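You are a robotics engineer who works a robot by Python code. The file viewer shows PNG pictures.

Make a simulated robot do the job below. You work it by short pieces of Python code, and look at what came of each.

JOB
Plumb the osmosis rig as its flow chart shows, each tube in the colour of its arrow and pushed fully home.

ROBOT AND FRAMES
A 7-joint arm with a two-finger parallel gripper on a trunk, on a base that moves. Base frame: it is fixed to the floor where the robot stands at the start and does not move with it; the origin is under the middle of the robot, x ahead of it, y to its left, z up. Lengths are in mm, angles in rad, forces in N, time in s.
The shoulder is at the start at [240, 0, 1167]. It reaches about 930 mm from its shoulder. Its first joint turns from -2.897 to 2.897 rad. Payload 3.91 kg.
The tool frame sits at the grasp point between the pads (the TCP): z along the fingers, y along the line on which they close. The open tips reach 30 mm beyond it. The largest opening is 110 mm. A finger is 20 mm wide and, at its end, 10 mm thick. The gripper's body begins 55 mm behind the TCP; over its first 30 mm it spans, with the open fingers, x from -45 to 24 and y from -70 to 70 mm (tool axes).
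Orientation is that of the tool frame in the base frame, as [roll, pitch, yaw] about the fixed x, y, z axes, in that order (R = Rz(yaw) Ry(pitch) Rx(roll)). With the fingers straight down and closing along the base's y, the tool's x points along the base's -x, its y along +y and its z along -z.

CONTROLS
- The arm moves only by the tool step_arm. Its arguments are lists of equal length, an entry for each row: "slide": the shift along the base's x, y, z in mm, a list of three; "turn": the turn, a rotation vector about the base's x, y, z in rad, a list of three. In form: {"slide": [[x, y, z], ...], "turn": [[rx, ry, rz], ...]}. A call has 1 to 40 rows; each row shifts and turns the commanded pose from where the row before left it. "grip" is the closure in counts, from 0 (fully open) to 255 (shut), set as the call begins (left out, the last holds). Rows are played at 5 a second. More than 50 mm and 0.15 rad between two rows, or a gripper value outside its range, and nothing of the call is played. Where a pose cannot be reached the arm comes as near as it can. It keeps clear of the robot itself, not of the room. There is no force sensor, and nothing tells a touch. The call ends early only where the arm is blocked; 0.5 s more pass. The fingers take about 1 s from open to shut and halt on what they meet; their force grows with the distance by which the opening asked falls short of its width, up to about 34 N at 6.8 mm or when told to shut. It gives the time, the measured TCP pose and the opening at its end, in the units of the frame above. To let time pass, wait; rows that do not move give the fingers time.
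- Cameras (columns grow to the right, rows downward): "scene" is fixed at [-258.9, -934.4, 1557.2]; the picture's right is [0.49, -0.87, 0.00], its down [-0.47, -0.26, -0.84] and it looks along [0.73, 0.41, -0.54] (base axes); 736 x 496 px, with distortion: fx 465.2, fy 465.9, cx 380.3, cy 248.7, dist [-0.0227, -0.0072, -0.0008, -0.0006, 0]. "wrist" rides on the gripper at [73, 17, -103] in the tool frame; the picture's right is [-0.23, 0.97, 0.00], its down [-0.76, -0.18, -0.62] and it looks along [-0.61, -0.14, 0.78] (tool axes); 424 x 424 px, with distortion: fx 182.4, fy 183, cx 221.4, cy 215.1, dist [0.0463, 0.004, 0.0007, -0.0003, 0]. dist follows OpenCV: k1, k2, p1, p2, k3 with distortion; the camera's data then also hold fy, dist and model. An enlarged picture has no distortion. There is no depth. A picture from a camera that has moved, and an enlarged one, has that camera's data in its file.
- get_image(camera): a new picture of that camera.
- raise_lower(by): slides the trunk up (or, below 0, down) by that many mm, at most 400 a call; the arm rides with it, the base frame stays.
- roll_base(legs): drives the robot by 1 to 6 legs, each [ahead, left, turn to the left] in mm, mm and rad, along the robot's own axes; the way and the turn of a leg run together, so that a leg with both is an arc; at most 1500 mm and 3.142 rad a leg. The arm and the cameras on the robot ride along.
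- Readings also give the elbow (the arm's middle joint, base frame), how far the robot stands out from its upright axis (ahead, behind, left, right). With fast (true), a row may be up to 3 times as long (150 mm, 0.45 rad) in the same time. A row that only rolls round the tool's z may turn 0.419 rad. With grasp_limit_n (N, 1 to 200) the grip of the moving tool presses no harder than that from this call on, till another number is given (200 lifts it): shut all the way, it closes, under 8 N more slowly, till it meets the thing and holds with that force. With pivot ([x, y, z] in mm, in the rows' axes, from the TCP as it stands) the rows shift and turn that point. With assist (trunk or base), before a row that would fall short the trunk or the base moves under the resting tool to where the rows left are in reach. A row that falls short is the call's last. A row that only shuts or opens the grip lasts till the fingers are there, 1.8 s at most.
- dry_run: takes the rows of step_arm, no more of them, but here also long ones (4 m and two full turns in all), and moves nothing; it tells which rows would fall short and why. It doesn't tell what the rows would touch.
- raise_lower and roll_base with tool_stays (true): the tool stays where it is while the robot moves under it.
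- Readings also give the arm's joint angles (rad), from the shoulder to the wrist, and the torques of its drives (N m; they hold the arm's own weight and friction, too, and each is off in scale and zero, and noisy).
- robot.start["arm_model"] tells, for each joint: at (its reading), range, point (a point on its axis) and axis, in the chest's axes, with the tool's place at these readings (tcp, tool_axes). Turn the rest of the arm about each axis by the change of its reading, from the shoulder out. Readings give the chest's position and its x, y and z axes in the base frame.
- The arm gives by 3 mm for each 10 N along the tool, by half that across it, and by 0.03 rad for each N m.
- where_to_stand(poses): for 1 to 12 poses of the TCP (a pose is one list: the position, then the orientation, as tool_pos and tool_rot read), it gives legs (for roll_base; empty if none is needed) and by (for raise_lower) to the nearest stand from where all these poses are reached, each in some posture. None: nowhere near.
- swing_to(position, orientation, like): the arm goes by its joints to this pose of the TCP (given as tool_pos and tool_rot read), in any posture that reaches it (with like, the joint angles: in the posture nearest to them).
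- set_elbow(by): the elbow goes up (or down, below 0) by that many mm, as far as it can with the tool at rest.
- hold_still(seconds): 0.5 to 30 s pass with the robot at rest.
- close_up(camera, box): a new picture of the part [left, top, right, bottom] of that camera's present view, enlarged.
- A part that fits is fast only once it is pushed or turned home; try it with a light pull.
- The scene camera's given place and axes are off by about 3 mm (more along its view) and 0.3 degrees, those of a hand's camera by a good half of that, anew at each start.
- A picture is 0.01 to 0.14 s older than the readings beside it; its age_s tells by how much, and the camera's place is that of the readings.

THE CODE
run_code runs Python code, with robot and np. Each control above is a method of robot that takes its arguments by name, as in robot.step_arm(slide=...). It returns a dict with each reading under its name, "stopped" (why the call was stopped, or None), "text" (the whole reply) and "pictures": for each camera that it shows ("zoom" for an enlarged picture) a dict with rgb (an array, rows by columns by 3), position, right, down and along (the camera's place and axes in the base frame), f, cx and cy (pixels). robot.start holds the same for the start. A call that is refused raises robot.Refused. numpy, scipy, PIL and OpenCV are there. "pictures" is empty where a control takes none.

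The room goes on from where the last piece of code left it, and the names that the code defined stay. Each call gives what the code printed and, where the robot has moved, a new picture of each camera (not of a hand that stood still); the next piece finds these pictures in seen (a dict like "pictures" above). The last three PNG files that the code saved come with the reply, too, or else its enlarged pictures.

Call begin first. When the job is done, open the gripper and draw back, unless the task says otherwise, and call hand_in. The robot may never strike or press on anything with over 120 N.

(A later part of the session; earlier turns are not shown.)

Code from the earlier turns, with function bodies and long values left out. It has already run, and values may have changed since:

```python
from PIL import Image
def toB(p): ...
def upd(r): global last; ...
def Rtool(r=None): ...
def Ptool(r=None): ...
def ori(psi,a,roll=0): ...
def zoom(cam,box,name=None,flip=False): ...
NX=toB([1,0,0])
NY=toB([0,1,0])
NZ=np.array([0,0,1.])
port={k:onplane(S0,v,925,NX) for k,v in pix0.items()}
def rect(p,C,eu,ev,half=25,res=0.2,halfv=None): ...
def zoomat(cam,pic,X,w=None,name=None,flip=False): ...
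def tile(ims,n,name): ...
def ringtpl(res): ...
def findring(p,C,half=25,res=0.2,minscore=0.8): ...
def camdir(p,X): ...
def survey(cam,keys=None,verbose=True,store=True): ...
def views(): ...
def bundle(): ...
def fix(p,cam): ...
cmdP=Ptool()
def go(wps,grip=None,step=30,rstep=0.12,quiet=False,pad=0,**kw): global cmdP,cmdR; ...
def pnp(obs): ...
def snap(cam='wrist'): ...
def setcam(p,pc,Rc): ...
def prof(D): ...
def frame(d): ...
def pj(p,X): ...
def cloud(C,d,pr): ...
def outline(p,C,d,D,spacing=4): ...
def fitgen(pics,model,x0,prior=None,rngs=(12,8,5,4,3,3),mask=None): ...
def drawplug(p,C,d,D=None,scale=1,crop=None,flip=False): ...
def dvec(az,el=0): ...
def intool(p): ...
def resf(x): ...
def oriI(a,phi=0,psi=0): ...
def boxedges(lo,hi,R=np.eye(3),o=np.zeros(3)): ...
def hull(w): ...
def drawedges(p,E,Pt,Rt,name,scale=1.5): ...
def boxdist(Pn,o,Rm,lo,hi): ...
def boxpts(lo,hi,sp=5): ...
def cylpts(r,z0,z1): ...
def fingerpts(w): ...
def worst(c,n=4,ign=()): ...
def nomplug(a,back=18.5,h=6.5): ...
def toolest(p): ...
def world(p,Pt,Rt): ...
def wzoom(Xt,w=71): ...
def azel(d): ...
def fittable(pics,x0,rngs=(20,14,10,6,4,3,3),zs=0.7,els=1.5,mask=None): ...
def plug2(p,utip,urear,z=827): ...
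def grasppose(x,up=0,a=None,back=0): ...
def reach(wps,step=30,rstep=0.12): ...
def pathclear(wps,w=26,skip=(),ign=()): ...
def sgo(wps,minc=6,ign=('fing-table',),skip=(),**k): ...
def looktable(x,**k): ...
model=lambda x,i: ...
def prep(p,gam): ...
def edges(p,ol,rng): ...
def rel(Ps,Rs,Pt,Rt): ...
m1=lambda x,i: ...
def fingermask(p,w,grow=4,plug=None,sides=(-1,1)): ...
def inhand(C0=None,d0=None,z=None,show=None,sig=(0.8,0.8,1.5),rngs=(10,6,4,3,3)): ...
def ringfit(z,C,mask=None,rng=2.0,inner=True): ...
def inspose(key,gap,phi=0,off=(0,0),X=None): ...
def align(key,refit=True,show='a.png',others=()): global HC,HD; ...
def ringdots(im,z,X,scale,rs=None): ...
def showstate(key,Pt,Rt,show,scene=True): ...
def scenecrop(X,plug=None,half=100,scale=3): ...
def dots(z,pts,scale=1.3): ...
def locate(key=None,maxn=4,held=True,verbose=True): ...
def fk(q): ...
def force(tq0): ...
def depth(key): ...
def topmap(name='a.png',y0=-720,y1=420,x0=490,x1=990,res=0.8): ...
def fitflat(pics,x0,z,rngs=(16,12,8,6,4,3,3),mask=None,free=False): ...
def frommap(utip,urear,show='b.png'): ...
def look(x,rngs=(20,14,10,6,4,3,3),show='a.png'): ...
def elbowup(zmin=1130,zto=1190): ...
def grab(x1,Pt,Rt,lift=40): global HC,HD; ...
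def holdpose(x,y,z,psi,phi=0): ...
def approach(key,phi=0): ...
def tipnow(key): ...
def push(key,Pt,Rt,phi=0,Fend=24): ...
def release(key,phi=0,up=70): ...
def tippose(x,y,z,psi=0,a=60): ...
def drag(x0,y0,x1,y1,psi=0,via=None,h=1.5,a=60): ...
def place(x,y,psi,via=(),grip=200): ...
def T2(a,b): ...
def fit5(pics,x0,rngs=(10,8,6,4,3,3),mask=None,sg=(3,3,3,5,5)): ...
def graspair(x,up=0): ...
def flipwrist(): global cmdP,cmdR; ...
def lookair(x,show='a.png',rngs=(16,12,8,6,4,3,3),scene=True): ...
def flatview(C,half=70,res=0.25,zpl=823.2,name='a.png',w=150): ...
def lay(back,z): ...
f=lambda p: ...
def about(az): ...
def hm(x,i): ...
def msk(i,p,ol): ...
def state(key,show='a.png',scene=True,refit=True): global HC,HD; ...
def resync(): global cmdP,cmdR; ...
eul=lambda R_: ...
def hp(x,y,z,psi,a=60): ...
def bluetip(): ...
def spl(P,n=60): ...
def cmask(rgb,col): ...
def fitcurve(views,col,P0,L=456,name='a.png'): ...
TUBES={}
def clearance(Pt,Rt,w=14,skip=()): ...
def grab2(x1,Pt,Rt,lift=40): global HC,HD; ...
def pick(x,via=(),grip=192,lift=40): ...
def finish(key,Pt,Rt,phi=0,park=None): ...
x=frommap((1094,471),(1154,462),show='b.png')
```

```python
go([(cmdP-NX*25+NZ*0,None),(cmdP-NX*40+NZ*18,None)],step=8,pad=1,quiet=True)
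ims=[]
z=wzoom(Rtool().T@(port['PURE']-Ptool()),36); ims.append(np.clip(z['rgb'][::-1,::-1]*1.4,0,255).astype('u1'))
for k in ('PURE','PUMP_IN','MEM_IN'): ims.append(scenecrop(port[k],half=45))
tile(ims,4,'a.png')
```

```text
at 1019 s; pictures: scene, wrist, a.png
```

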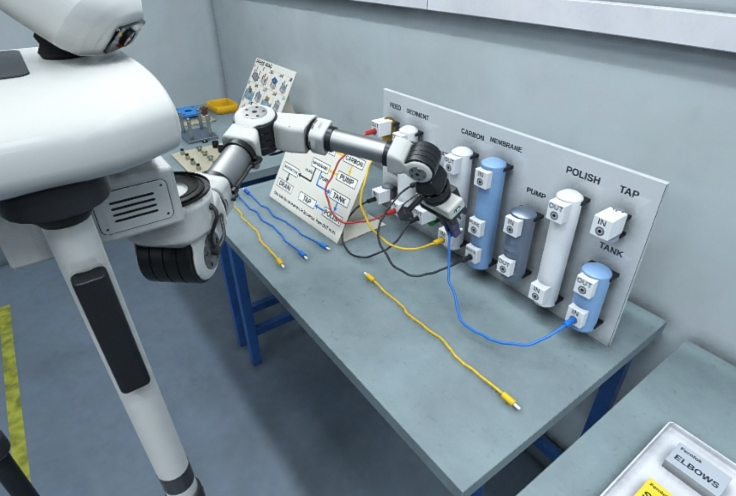

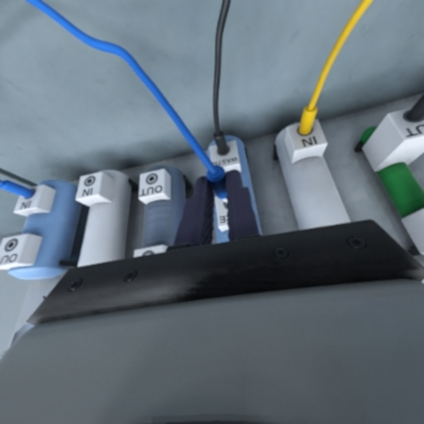

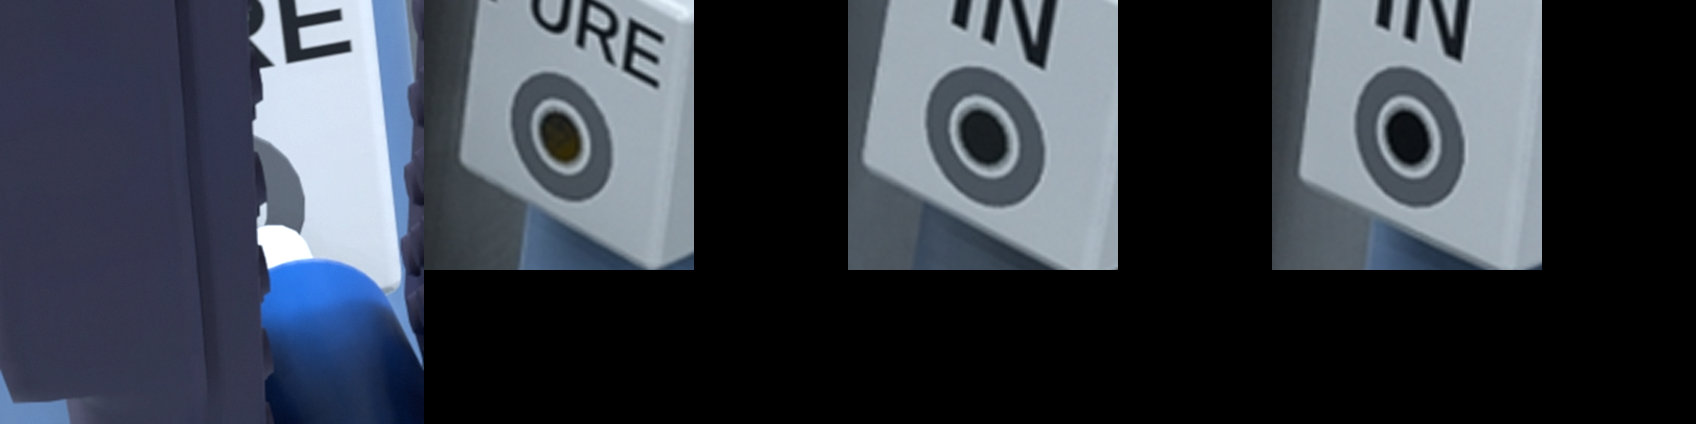

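```python
go([(cmdP+NZ*22+NY*3,None)],step=8,pad=1,quiet=True)
z=wzoom(Rtool().T@(port['PURE']-Ptool()),50); Image.fromarray(np.clip(z['rgb'][::-1,::-1]*1.4,0,255).astype('u1')).save('a.png')
```

```text
at 1020 s; pictures: scene, wrist, a.png
```

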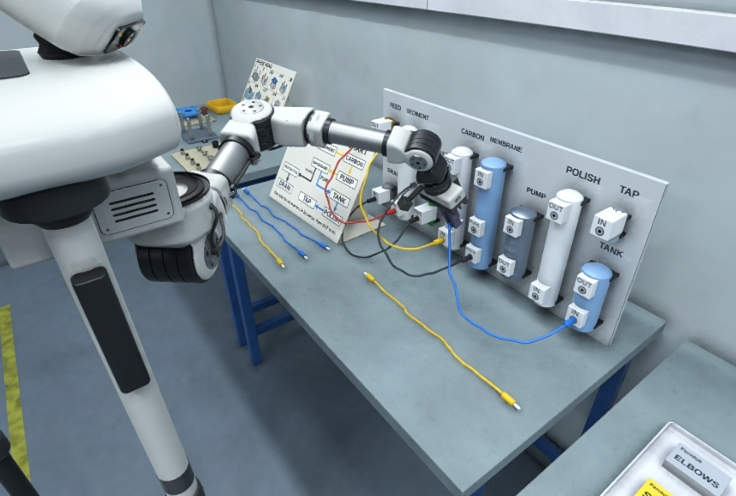

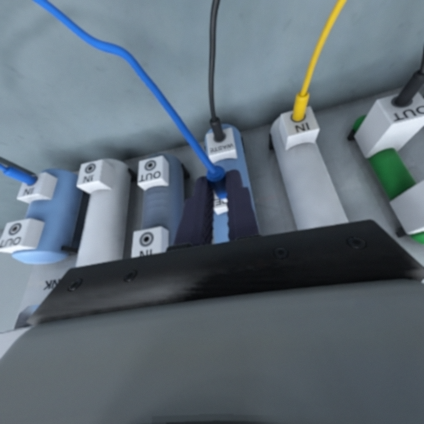

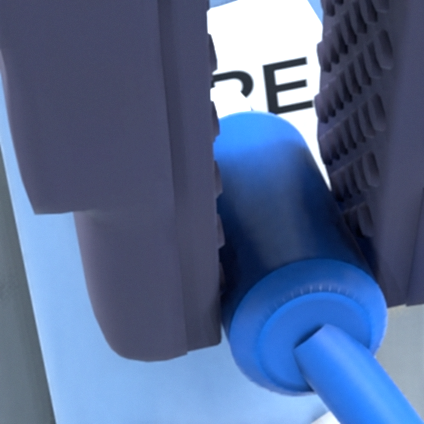

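```python
go([(cmdP+NY*40-NZ*15,None)],step=10,pad=1,quiet=True)
z=wzoom(Rtool().T@(port['PURE']-Ptool()),50); Image.fromarray(z['rgb'][::-1,::-1]).save('a.png')
```

```text
at 1021 s; pictures: scene, wrist, a.png
```

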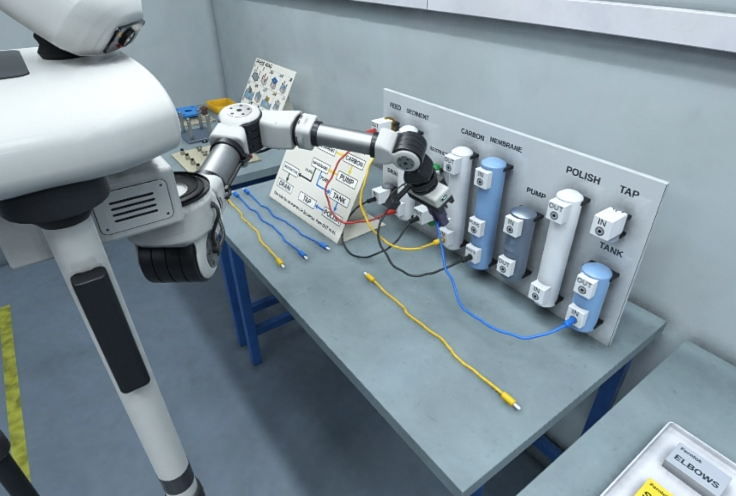

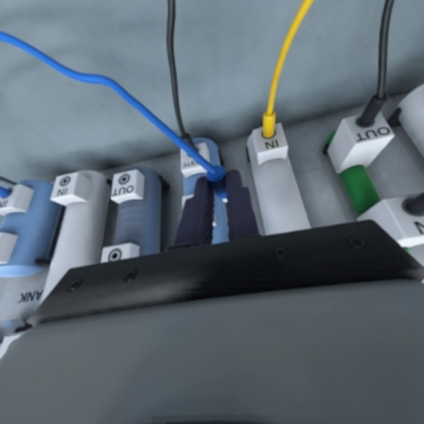

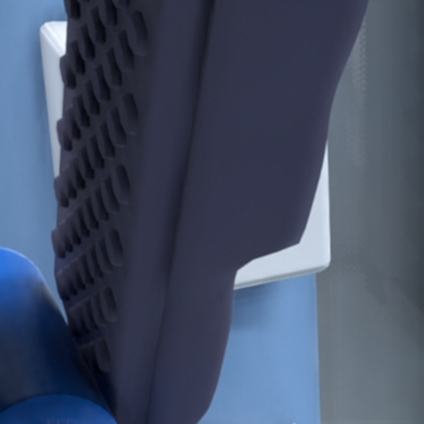

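```python
go([(cmdP-NY*115,None)],step=15,pad=1,quiet=True)
z=wzoom(Rtool().T@(port['PURE']-Ptool()),50); Image.fromarray(z['rgb'][::-1,::-1]).save('a.png')
```

```text
at 1024 s; pictures: scene, wrist, a.png
```

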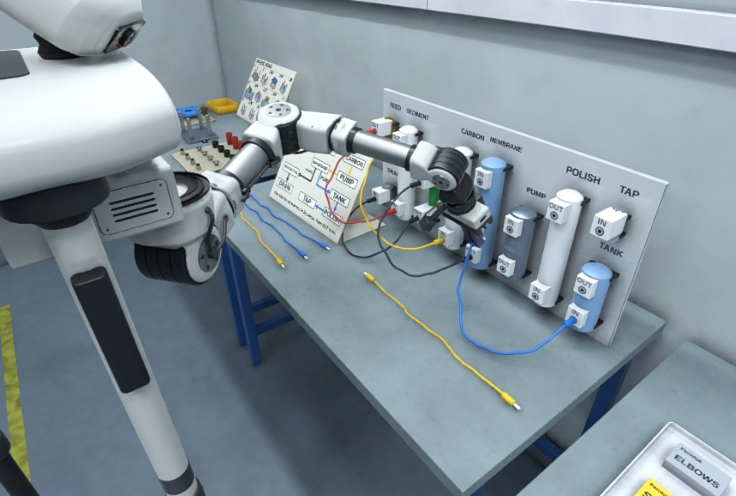

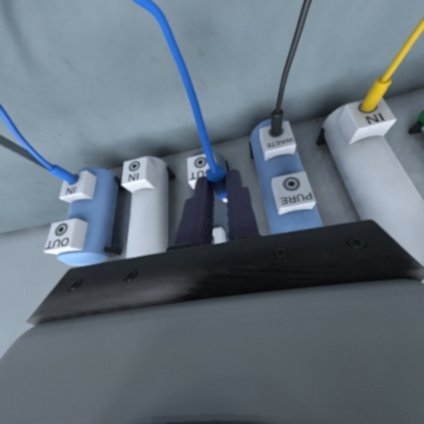

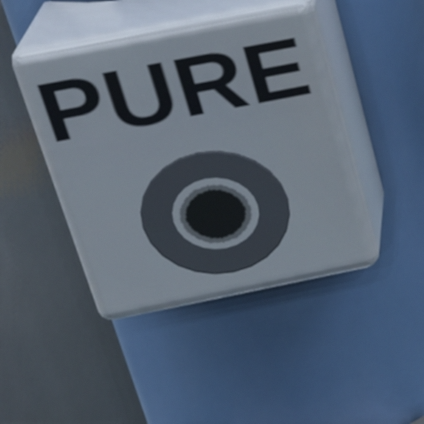

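```python
sgo([inspose('PURE',40),inspose('PURE',22)],step=15,pad=1)
Pt,Rt=approach('PURE')
finish('PURE',Pt,Rt)
```

```text
clear [('fing-rig', 39.1), ('body-rig', 52.5), ('fing-plugs', 69.1), ('fing-kB', 72.9)]
t=1025.5 tcp(rig) [ 864.74 -302.49 1004.  ] psi -0.62 a 60.44 w 12.1 q [-0.82  1.77  1.67  1.79  1.85  1.15  2.07] elb [ 528.13  -32.6  1226.9 ]
   dev [-1.55 -0.76 -1.04] rot mrad [-0.5  -4.18 -2.11]
inhand along,up,pitch,y,yaw [ 0.04 -0.5   0.99  0.47  0.42] [(45, 0.26)]
  own ring rejected None
  locate PUMP_OUT(270: 0.1 0.0) POL_IN(270: -0.1 0.0) shift [ 0.11 -0.16 -0.09]
  tip - port [-23.55  -0.83  -0.9 ] az,el [-0.12  0.47] w 12.1
inhand along,up,pitch,y,yaw [ 0.09 -0.5   0.79  0.47  0.41] [(45, 0.27)]
  locate PURE(36: -0.3 0.6) PUMP_OUT(270: 0.5 1.0) POL_IN(270: 1.1 1.2) shift [-0.74  0.26 -0.21]
  tip - port [-1.55 -0.8  -0.08] az,el [ 0.34 -0.41] w 12.1
 in [4.19 0.07 0.15] F [ 4.52 -0.02 -1.01]
 in [ 8.98 -0.24 -0.23] F [ 7.2  -0.3  -0.69] w 12.1
 in [10.04  0.26  0.6 ] F [13.84 -1.55 -0.44] w 12.1
 in [14.57 -0.16 -0.01] F [11.43 -1.17 -0.9 ] w 12.1
 in [14.7  -0.1   0.14] F [15.64 -1.92  0.08] w 12.1
 in [14.9  -0.1   0.01] F [19.63 -2.02  0.  ] w 12.1
 in [14.38  0.16  0.32] F [26.75 -1.94 -1.03] w 12.1
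 pull [14.43  0.11  0.41] F [-6.8   1.55  0.47]
 rest F [ 2.02  0.89 -0.52]
home True
clear [('body-rig', 16.9), ('wrist-rig', 35.1), ('fing-plugs', 68.3), ('fing-kB', 73.7)]
t=1037.7 tcp(rig) [ 859.06 -300.51 1074.7 ] psi -0.62 a 60.72 w 26.4 q [-0.84  1.86  1.57  1.78  1.71  1.22  2.14] elb [ 513.55  -32.23 1264.2 ]
   dev [-0.57 -0.56 -1.37] rot mrad [-2.46 -0.25  1.8 ]
clear [('body-rig', 56.3), ('fing-rig', 59.7), ('fing-plugs', 62.9), ('wrist-rig', 89.3)]
at 1040 s; pictures: scene, wrist, a.png, b.png
```

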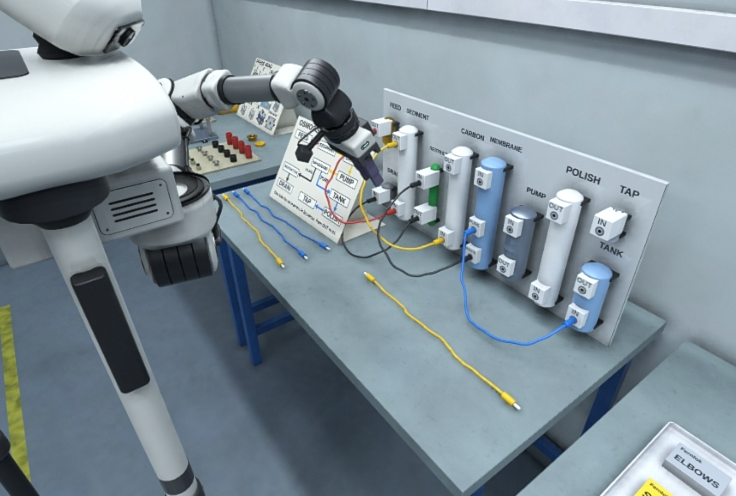

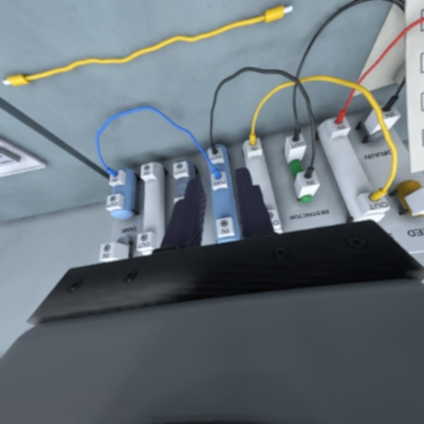

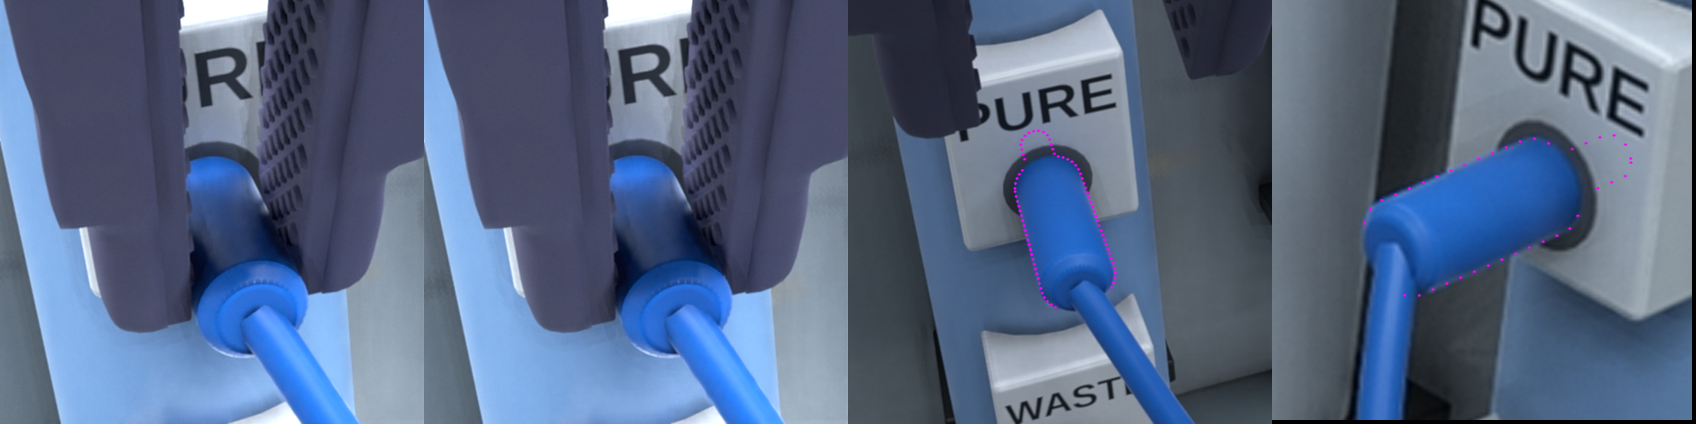

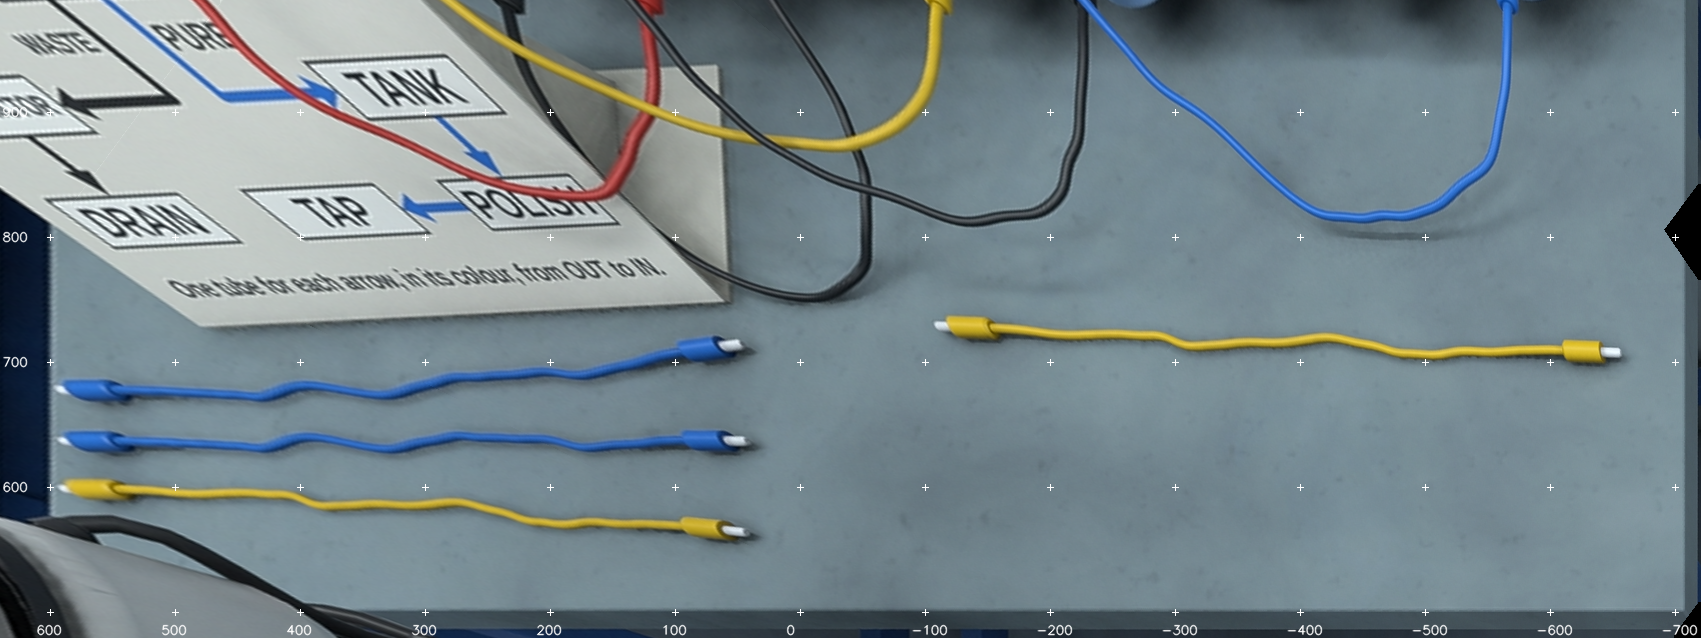

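```python
vs=[fix(zoom('scene',[430,215,610,360]),'scene'),fix(zoom('wrist',[70,60,250,240]),'wrist')]
TUBES['bA']=fitcurve(vs,'b',[(899,-302,980),(840,-380,890),(790,-480,840),(810,-580,870),(899,-607,900)],name='c.png')
print(np.round(TUBES['bA'][::5]).astype(int).tolist())
x=frommap((1621,352),(1563,351),show='b.png')
sgo([(toB([620,-430,1170]),ori(0,60))],step=35,pad=1); elbowup(1250,1290); flipwrist()
pick(x,via=[(toB([680,-520,1100]),ori(-50,60))])
```

```text
[[899, -302, 980], [881, -316, 948], [866, -334, 917], [851, -356, 890], [830, -381, 867], [810, -410, 849], [805, -445, 836], [808, -484, 833], [807, -522, 843], [815, -556, 858], [839, -584, 874], [871, -602, 889]]
scene plug [ 707.07 -642.7   827.    -92.17    0.  ] [(78, 0.29)] init [ 707.13 -641.96  827.    -90.99    0.  ]
clear [('fing-kB', 245.4), ('fing-yA', 256.2), ('fing-rig', 267.8), ('fing-plugs', 294.7)]
t=1041.4 tcp(rig) [ 620.29 -430.77 1169.2 ] psi -0.08 a 59.86 w 26.4 q [-0.75  1.98  1.13  2.31  1.5   1.63  1.5 ] elb [ 520.89  -68.33 1322.6 ]
   dev [ 0.29 -0.77 -0.8 ] rot mrad [-3.11 -2.4  -1.39]
[-0.75  1.98  1.13  2.31 -1.64 -1.63 -1.64]
t=1047.7 tcp(rig) [ 620.6  -429.97 1169.9 ] psi -0.10 a 60.15 w 26.4 q [-0.73  1.96  1.12  2.3  -1.63 -1.67 -1.63] elb [ 526.64  -67.99 1311.4 ]
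clear [('body-bA', 70.0), ('fing-bA', 87.3), ('cam-table', 91.4), ('cam-bA', 91.8)]
t=1052.0 tcp(rig) [ 709.1  -611.51  876.9 ] psi -92.18 a 60.09 w 26.4 q [-0.39  1.32  1.62  1.72 -1.47 -1.06  0.31] elb [ 595.76 -166.62 1065.6 ]
   dev [0.85 0.08 0.42] rot mrad [ 1.54 -1.44 -0.1 ]
t=1053.3 tcp(rig) [ 709.   -611.77  876.7 ] psi -92.24 a 60.09 w 26.4 q [-0.31  1.68  1.94  1.72 -1.8  -0.69  0.34] elb [ 611.07 -187.3  1187.4 ]
   dev [ 0.75 -0.19  0.22]
plug [ 707.55 -643.06  826.3   -92.51    0.  ] [(108, 0.31)] free [ 707.67 -642.28  826.88  -92.57   -0.5 ] [(109, 0.17)]
plug [ 707.52 -642.96  827.33  -92.48   -0.34] [(106, 0.22)]
touch F [-0.26 -0.34 -0.35]
width 12.2
t=1057.5 tcp(rig) [ 708.54 -618.2   890.  ] psi -92.09 a 60.43 w 12.2 q [-0.3   1.69  1.92  1.71 -1.83 -0.72  0.34] elb [ 611.53 -193.33 1193.6 ]
   dev [ 0.1  -1.4  -0.96] rot mrad [3.71 3.67 4.91]
inhand along,up,pitch,y,yaw [-0.19  0.46  0.25  0.34  0.27] [(54, 0.18)]
at 1058 s; pictures: scene, wrist, c.png, b.png, a.png
```

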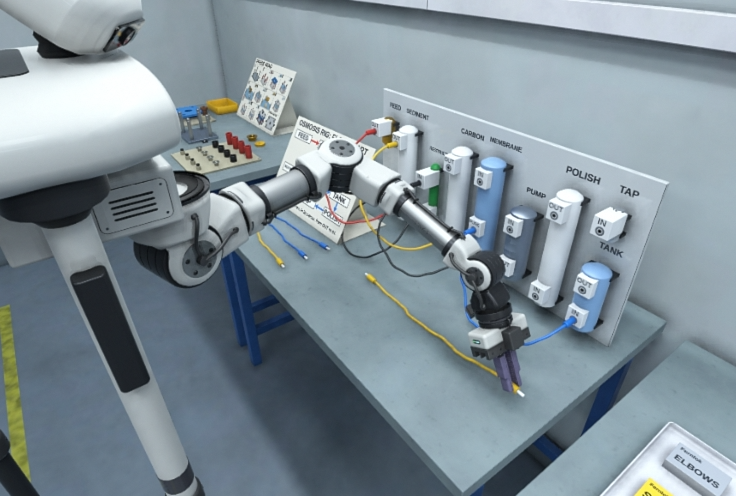

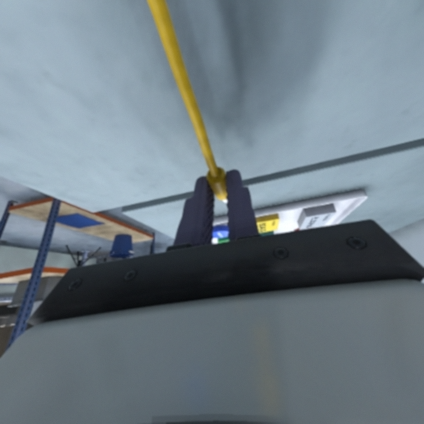

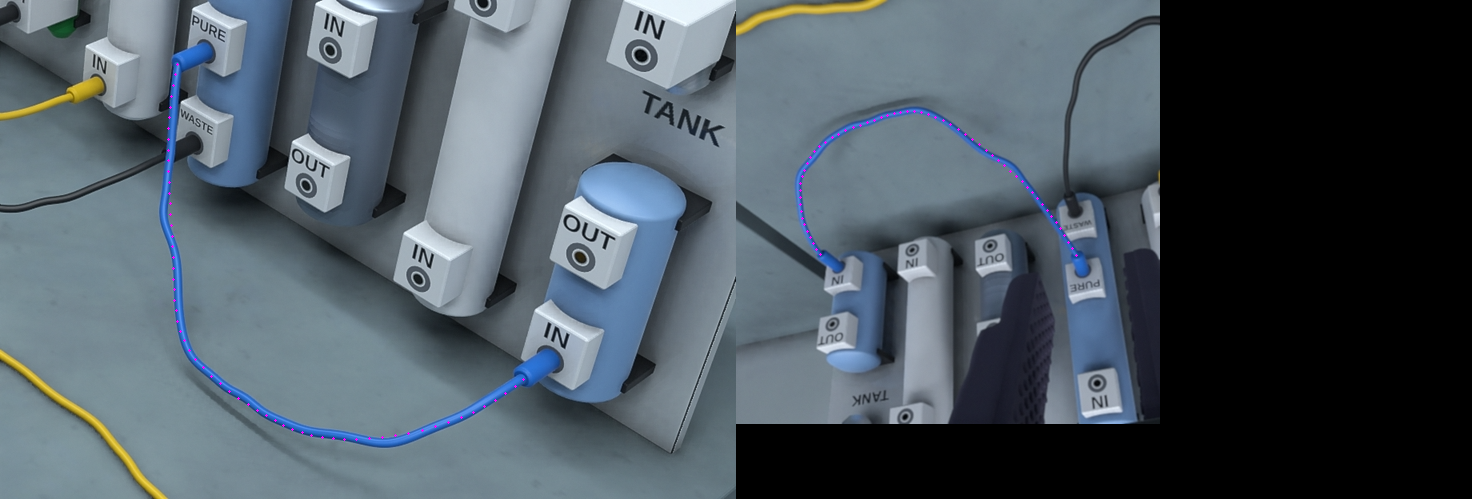

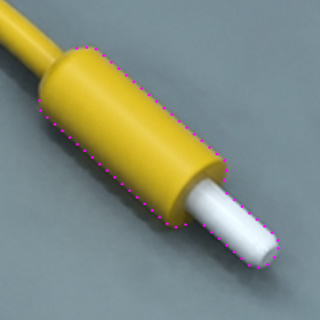

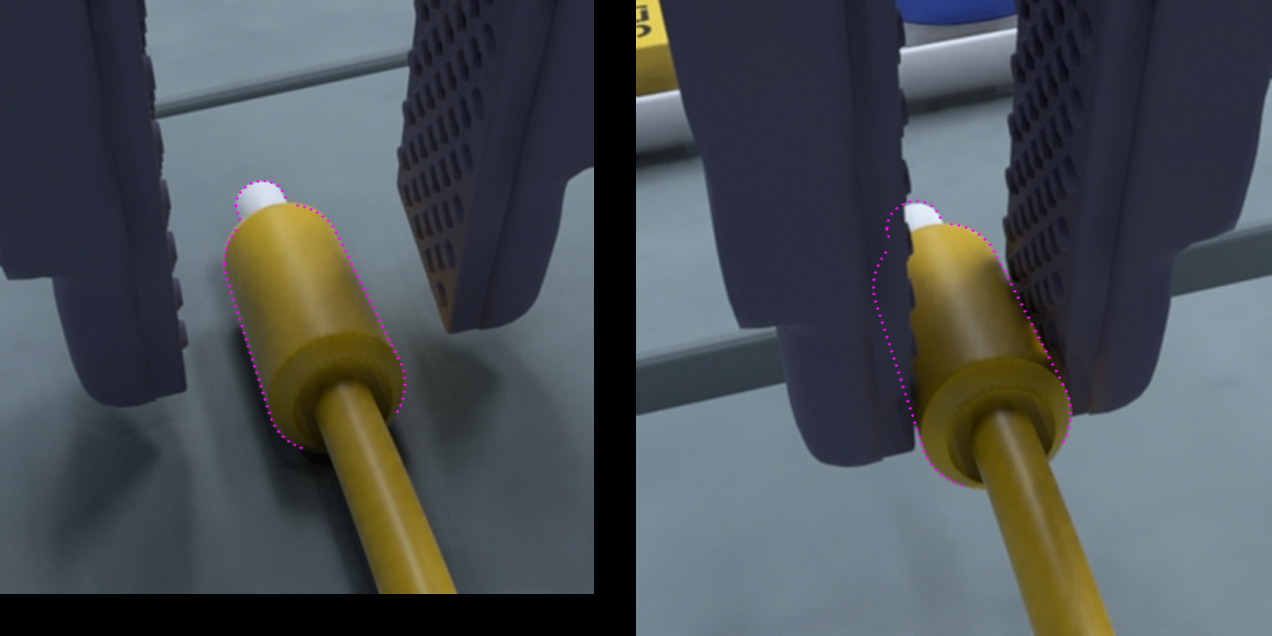

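```python
sgo([hp(680,-670,1000,-90),hp(660,-660,1150,-85,55)],step=15,rstep=0.06,pad=1)
z1=snap('scene')['rgb']; Image.fromarray(z1).save('a.png')
sgo([hp(655,-600,1280,-70,45),hp(660,-520,1368,-50,35)],step=12,rstep=0.06,pad=1)
upd(robot.hold_still(seconds=2))
topmap('b.png',x0=480,y1=640)
```

```text
clear [('body-bA', 80.7), ('fing-bA', 99.5), ('cam-bA', 101.1), ('cam-table', 106.4)]
t=1061.9 tcp(rig) [ 657.83 -632.29 1170.7 ] psi -85.12 a 54.93 w 12.2 q [-0.41  1.9   1.34  1.84 -1.95 -1.08  0.  ] elb [ 584.29 -162.15 1284.4 ]
   dev [ 0.6  -0.1  -0.97] rot mrad [-1.39  2.83 -2.13]
clear [('body-rig', 226.2), ('fing-rig', 249.7), ('cam-rig', 252.6), ('wrist-rig', 254.0)]
t=1067.1 tcp(rig) [ 637.76 -494.63 1377.6 ] psi -50.05 a 35.11 w 12.2 q [-0.76  1.91  0.76  2.03 -1.71 -1.29 -0.67] elb [ 518.57  -56.57 1305.9 ]
   dev [-0.34 -0.21 -1.2 ] rot mrad [ 0.15  2.82 -0.87]
at 1071 s; pictures: scene, wrist, a.png, b.png
```

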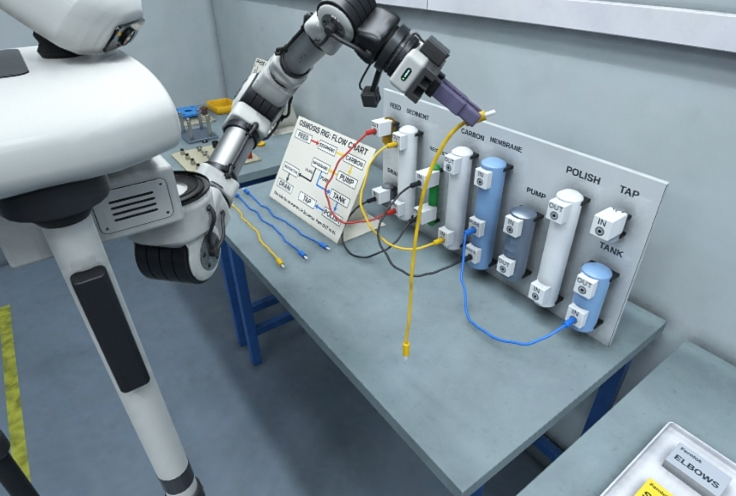

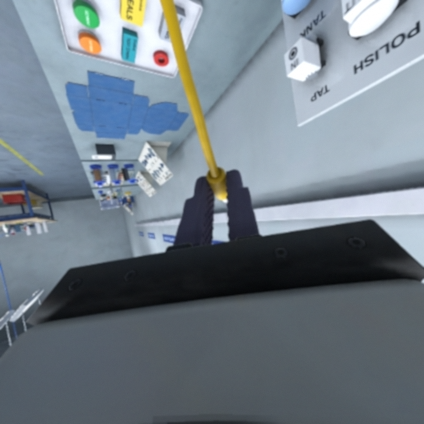

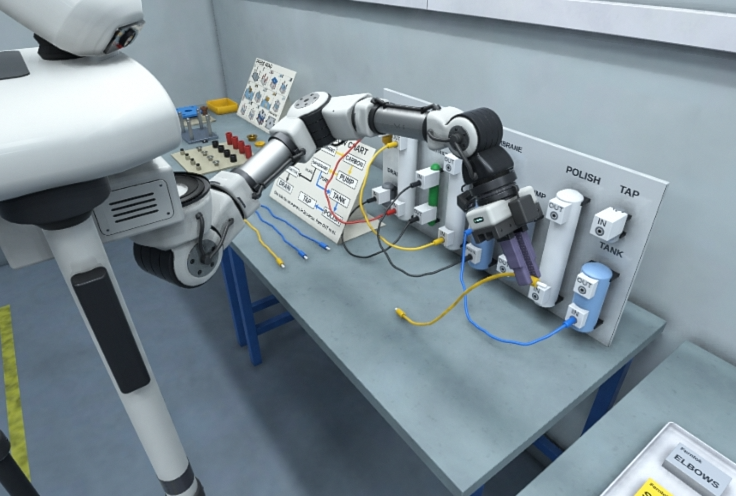

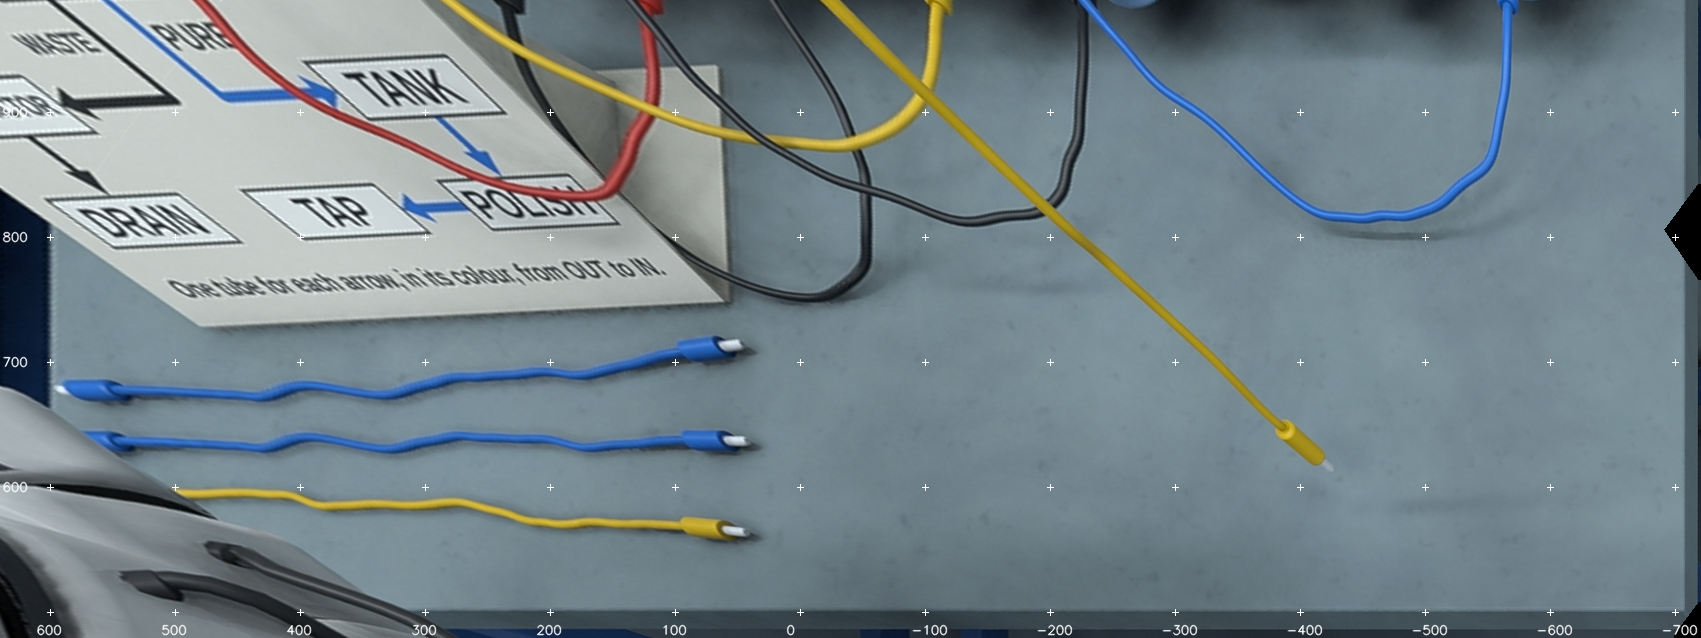

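```python
def layline(H,az,psis=None,zs=((1345,25),(1308,140),(1245,240),(1130,350)),As=(35,35,45,55)):
    d=np.array([np.cos(np.radians(az)),np.sin(np.radians(az))]); H=np.array(H,float)
    return [hp(*(H+d*s),z,az if psis is None else psis[i],As[i]) for i,(z,s) in enumerate(zs)]
Hh=(615,-105); wl=layline(Hh,-48)
sgo([hp(630,-120,1368,-48,35)],step=12,rstep=0.06,pad=1)
upd(robot.hold_still(seconds=4))
sgo(wl[:3]+[hp(835,-362,1130,-38,55)],step=12,rstep=0.06,pad=2)
upd(robot.hold_still(seconds=1))
topmap('b.png',x0=480,y1=640)
```

```text
clear [('fing-rig', 319.3), ('fing-yA', 354.0), ('body-rig', 355.3), ('fing-plugs', 365.1)]
t=1078.6 tcp(rig) [ 606.94  -96.61 1378.3 ] psi -47.82 a 34.94 w 12.2 q [-1.33  1.46  0.42  1.82 -2.06 -1.76  0.1 ] elb [ 359.65   81.13 1162.4 ]
   dev [-0.29 -1.4  -0.5 ] rot mrad [-2.17  0.81  3.22]
clear [('fing-rig', 89.8), ('body-rig', 105.6), ('wrist-rig', 144.5), ('fing-plugs', 149.7)]
t=1090.3 tcp(rig) [ 814.69 -344.69 1151.9 ] psi -37.80 a 55.11 w 12.2 q [-0.83  1.51  1.08  1.85 -1.45 -1.48 -0.32] elb [ 528.86  -17.1  1146.8 ]
   dev [1.91 0.37 0.23] rot mrad [2.18 0.67 3.54]
at 1091 s; pictures: scene, wrist, b.png
```

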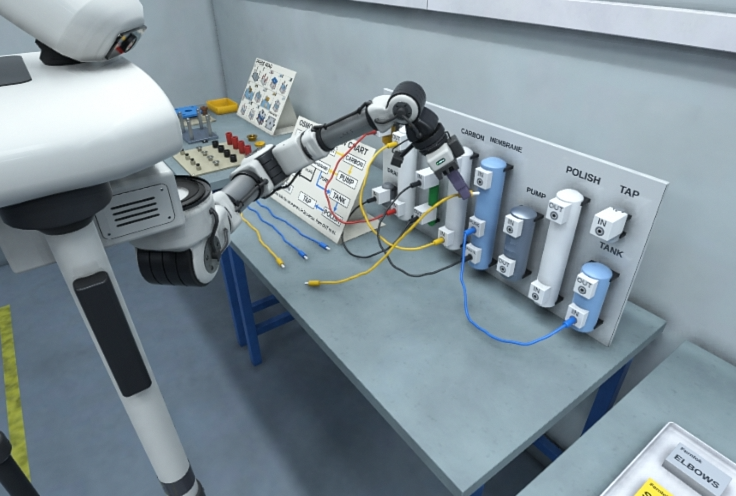

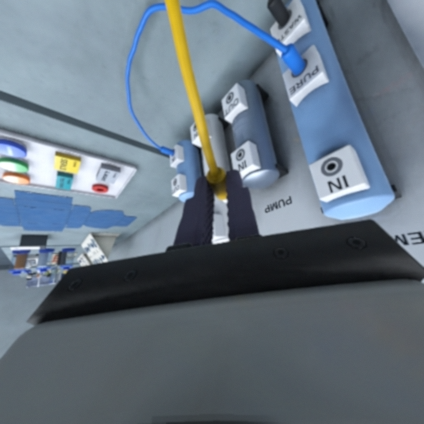

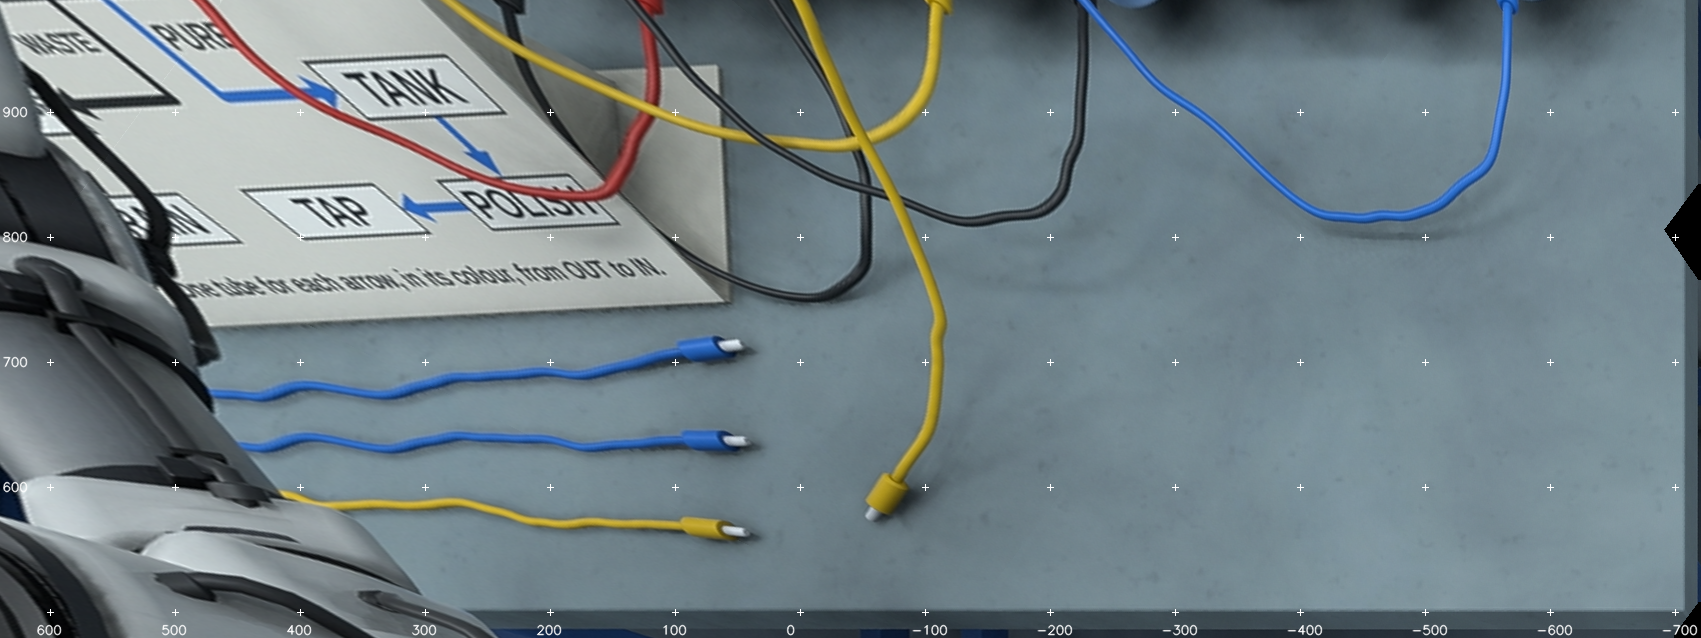

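```python
sgo([hp(865,-402,1030,-18,60),hp(882,-407,950,-3,60),inspose('PUMP_OUT',22)],step=12,rstep=0.06,pad=1)
Pt,Rt=approach('PUMP_OUT')
topmap('b.png',x0=480,y1=640)
```

```text
clear [('fing-rig', 39.0), ('fing-bA', 43.7), ('body-rig', 50.1), ('body-plugs', 53.9)]
t=1095.7 tcp(rig) [ 867.06 -407.21  942.8 ] psi -0.22 a 59.86 w 12.2 q [-0.58  1.35  1.48  1.72 -0.9  -1.46 -1.1 ] elb [ 573.28 -102.55 1083.1 ]
   dev [ 0.97 -0.59 -1.28] rot mrad [ 3.09 -6.82  0.88]
inhand along,up,pitch,y,yaw [-0.18  0.5   0.91  0.31  0.25] [(45, 0.14)]
  own ring rejected (np.float64(0.97), 26, 0.022)
  locate POL_IN(270: 0.8 0.4) shift [-0.4  -0.46 -0.11]
  tip - port [-20.97   0.17  -0.66] az,el [-0.06  0.97] w 12.2
inhand along,up,pitch,y,yaw [-0.19  0.57  1.06  0.37  0.38] [(45, 0.18)]
  locate PUMP_OUT(40: -0.2 -0.7) POL_IN(270: -0.1 -0.7) shift [0.06 0.07 0.6 ]
  tip - port [-4.42 -0.36  0.66] az,el [0.03 0.09] w 12.2
at 1097 s; pictures: scene, wrist, a.png, b.png
```

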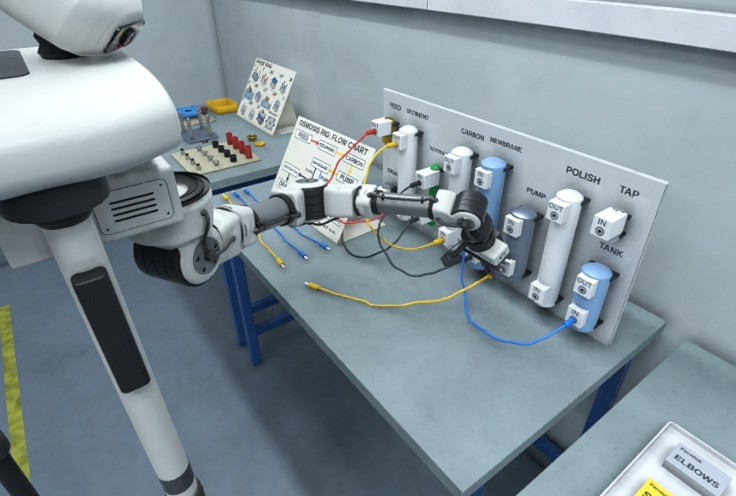

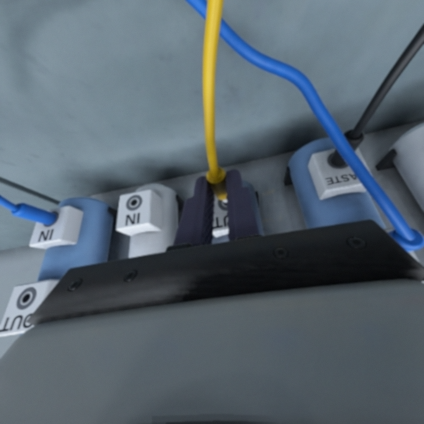

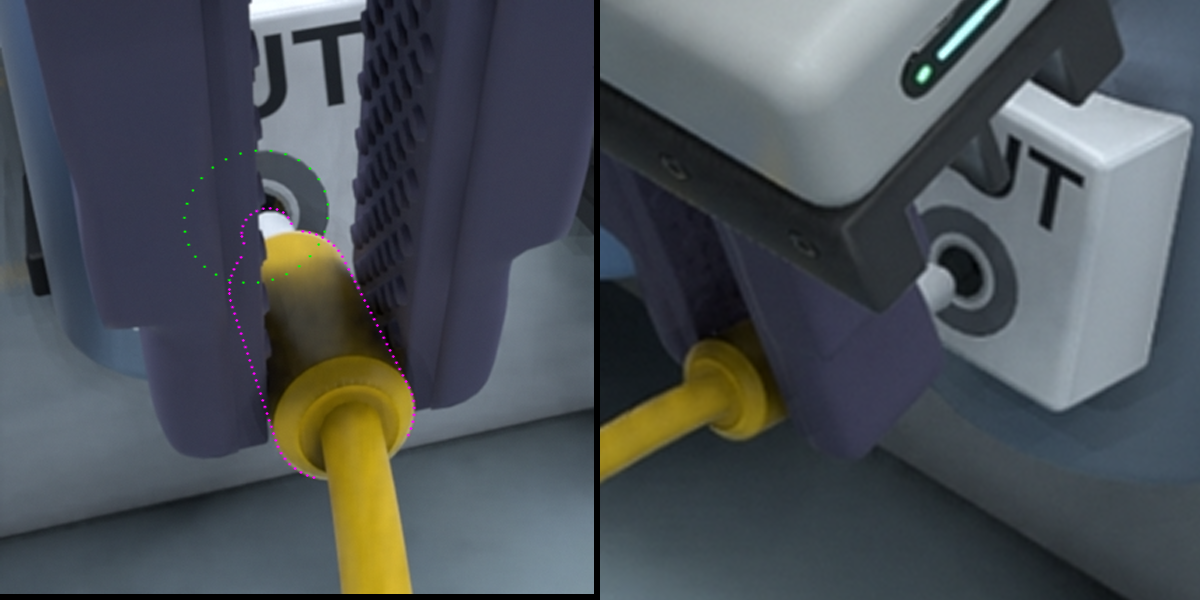

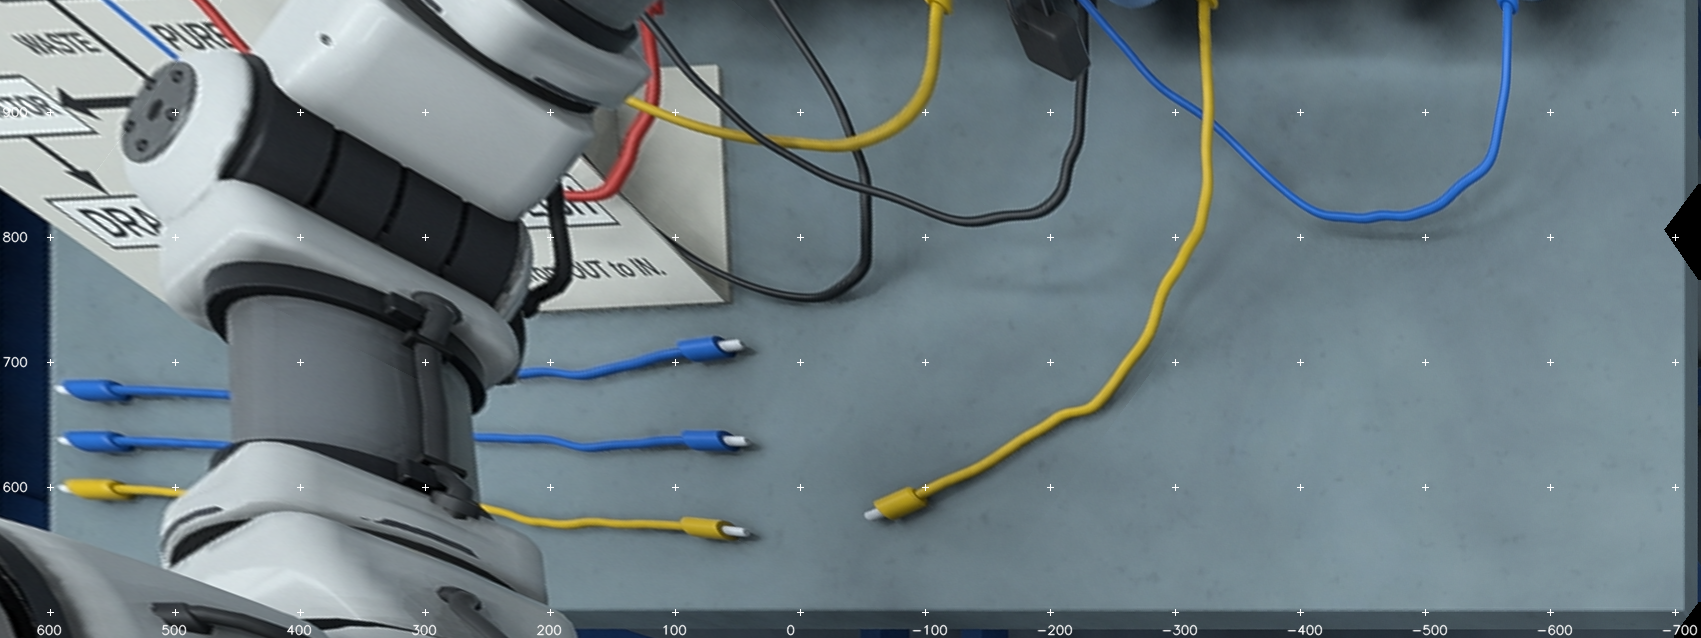

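```python
finish('PUMP_OUT',Pt,Rt)
```

```text
in [4.92 0.12 0.4 ] F [ 4.97 -0.81 -1.1 ]
 in [ 9.33 -0.27 -0.04] F [ 5.64 -0.47 -0.52] w 12.2
 in [11.2   0.05  0.33] F [13.89 -1.12 -0.42] w 12.2
 in [14.96  0.08  0.15] F [14.04 -1.12 -0.5 ] w 12.2
 in [15.26 -0.11 -0.02] F [16.51 -1.27  0.86] w 12.2
 in [14.86  0.14  0.21] F [23.04 -1.86 -0.02] w 12.2
 in [15.18 -0.13  0.  ] F [30.68 -4.29 -0.31] w 12.2
 pull [15.38 -0.28 -0.02] F [-4.97  1.47 -1.02]
 rest F [-0.74  0.78  1.16]
home True
clear [('body-rig', 11.5), ('wrist-rig', 35.3), ('body-plugs', 43.6), ('body-bA', 49.7)]
t=1108.2 tcp(rig) [ 857.39 -408.07 1014.9 ] psi -0.10 a 61.12 w 26.3 q [-0.57  1.46  1.38  1.74 -1.03 -1.56 -1.1 ] elb [ 583.34  -99.33 1122.9 ]
   dev [-0.94 -1.58  0.07] rot mrad [-0.1  -3.36  2.38]
clear [('fing-rig', 52.3), ('body-rig', 62.0), ('fing-plugs', 62.2), ('fing-bA', 74.8)]
at 1111 s; pictures: scene, wrist, a.png, b.png
```

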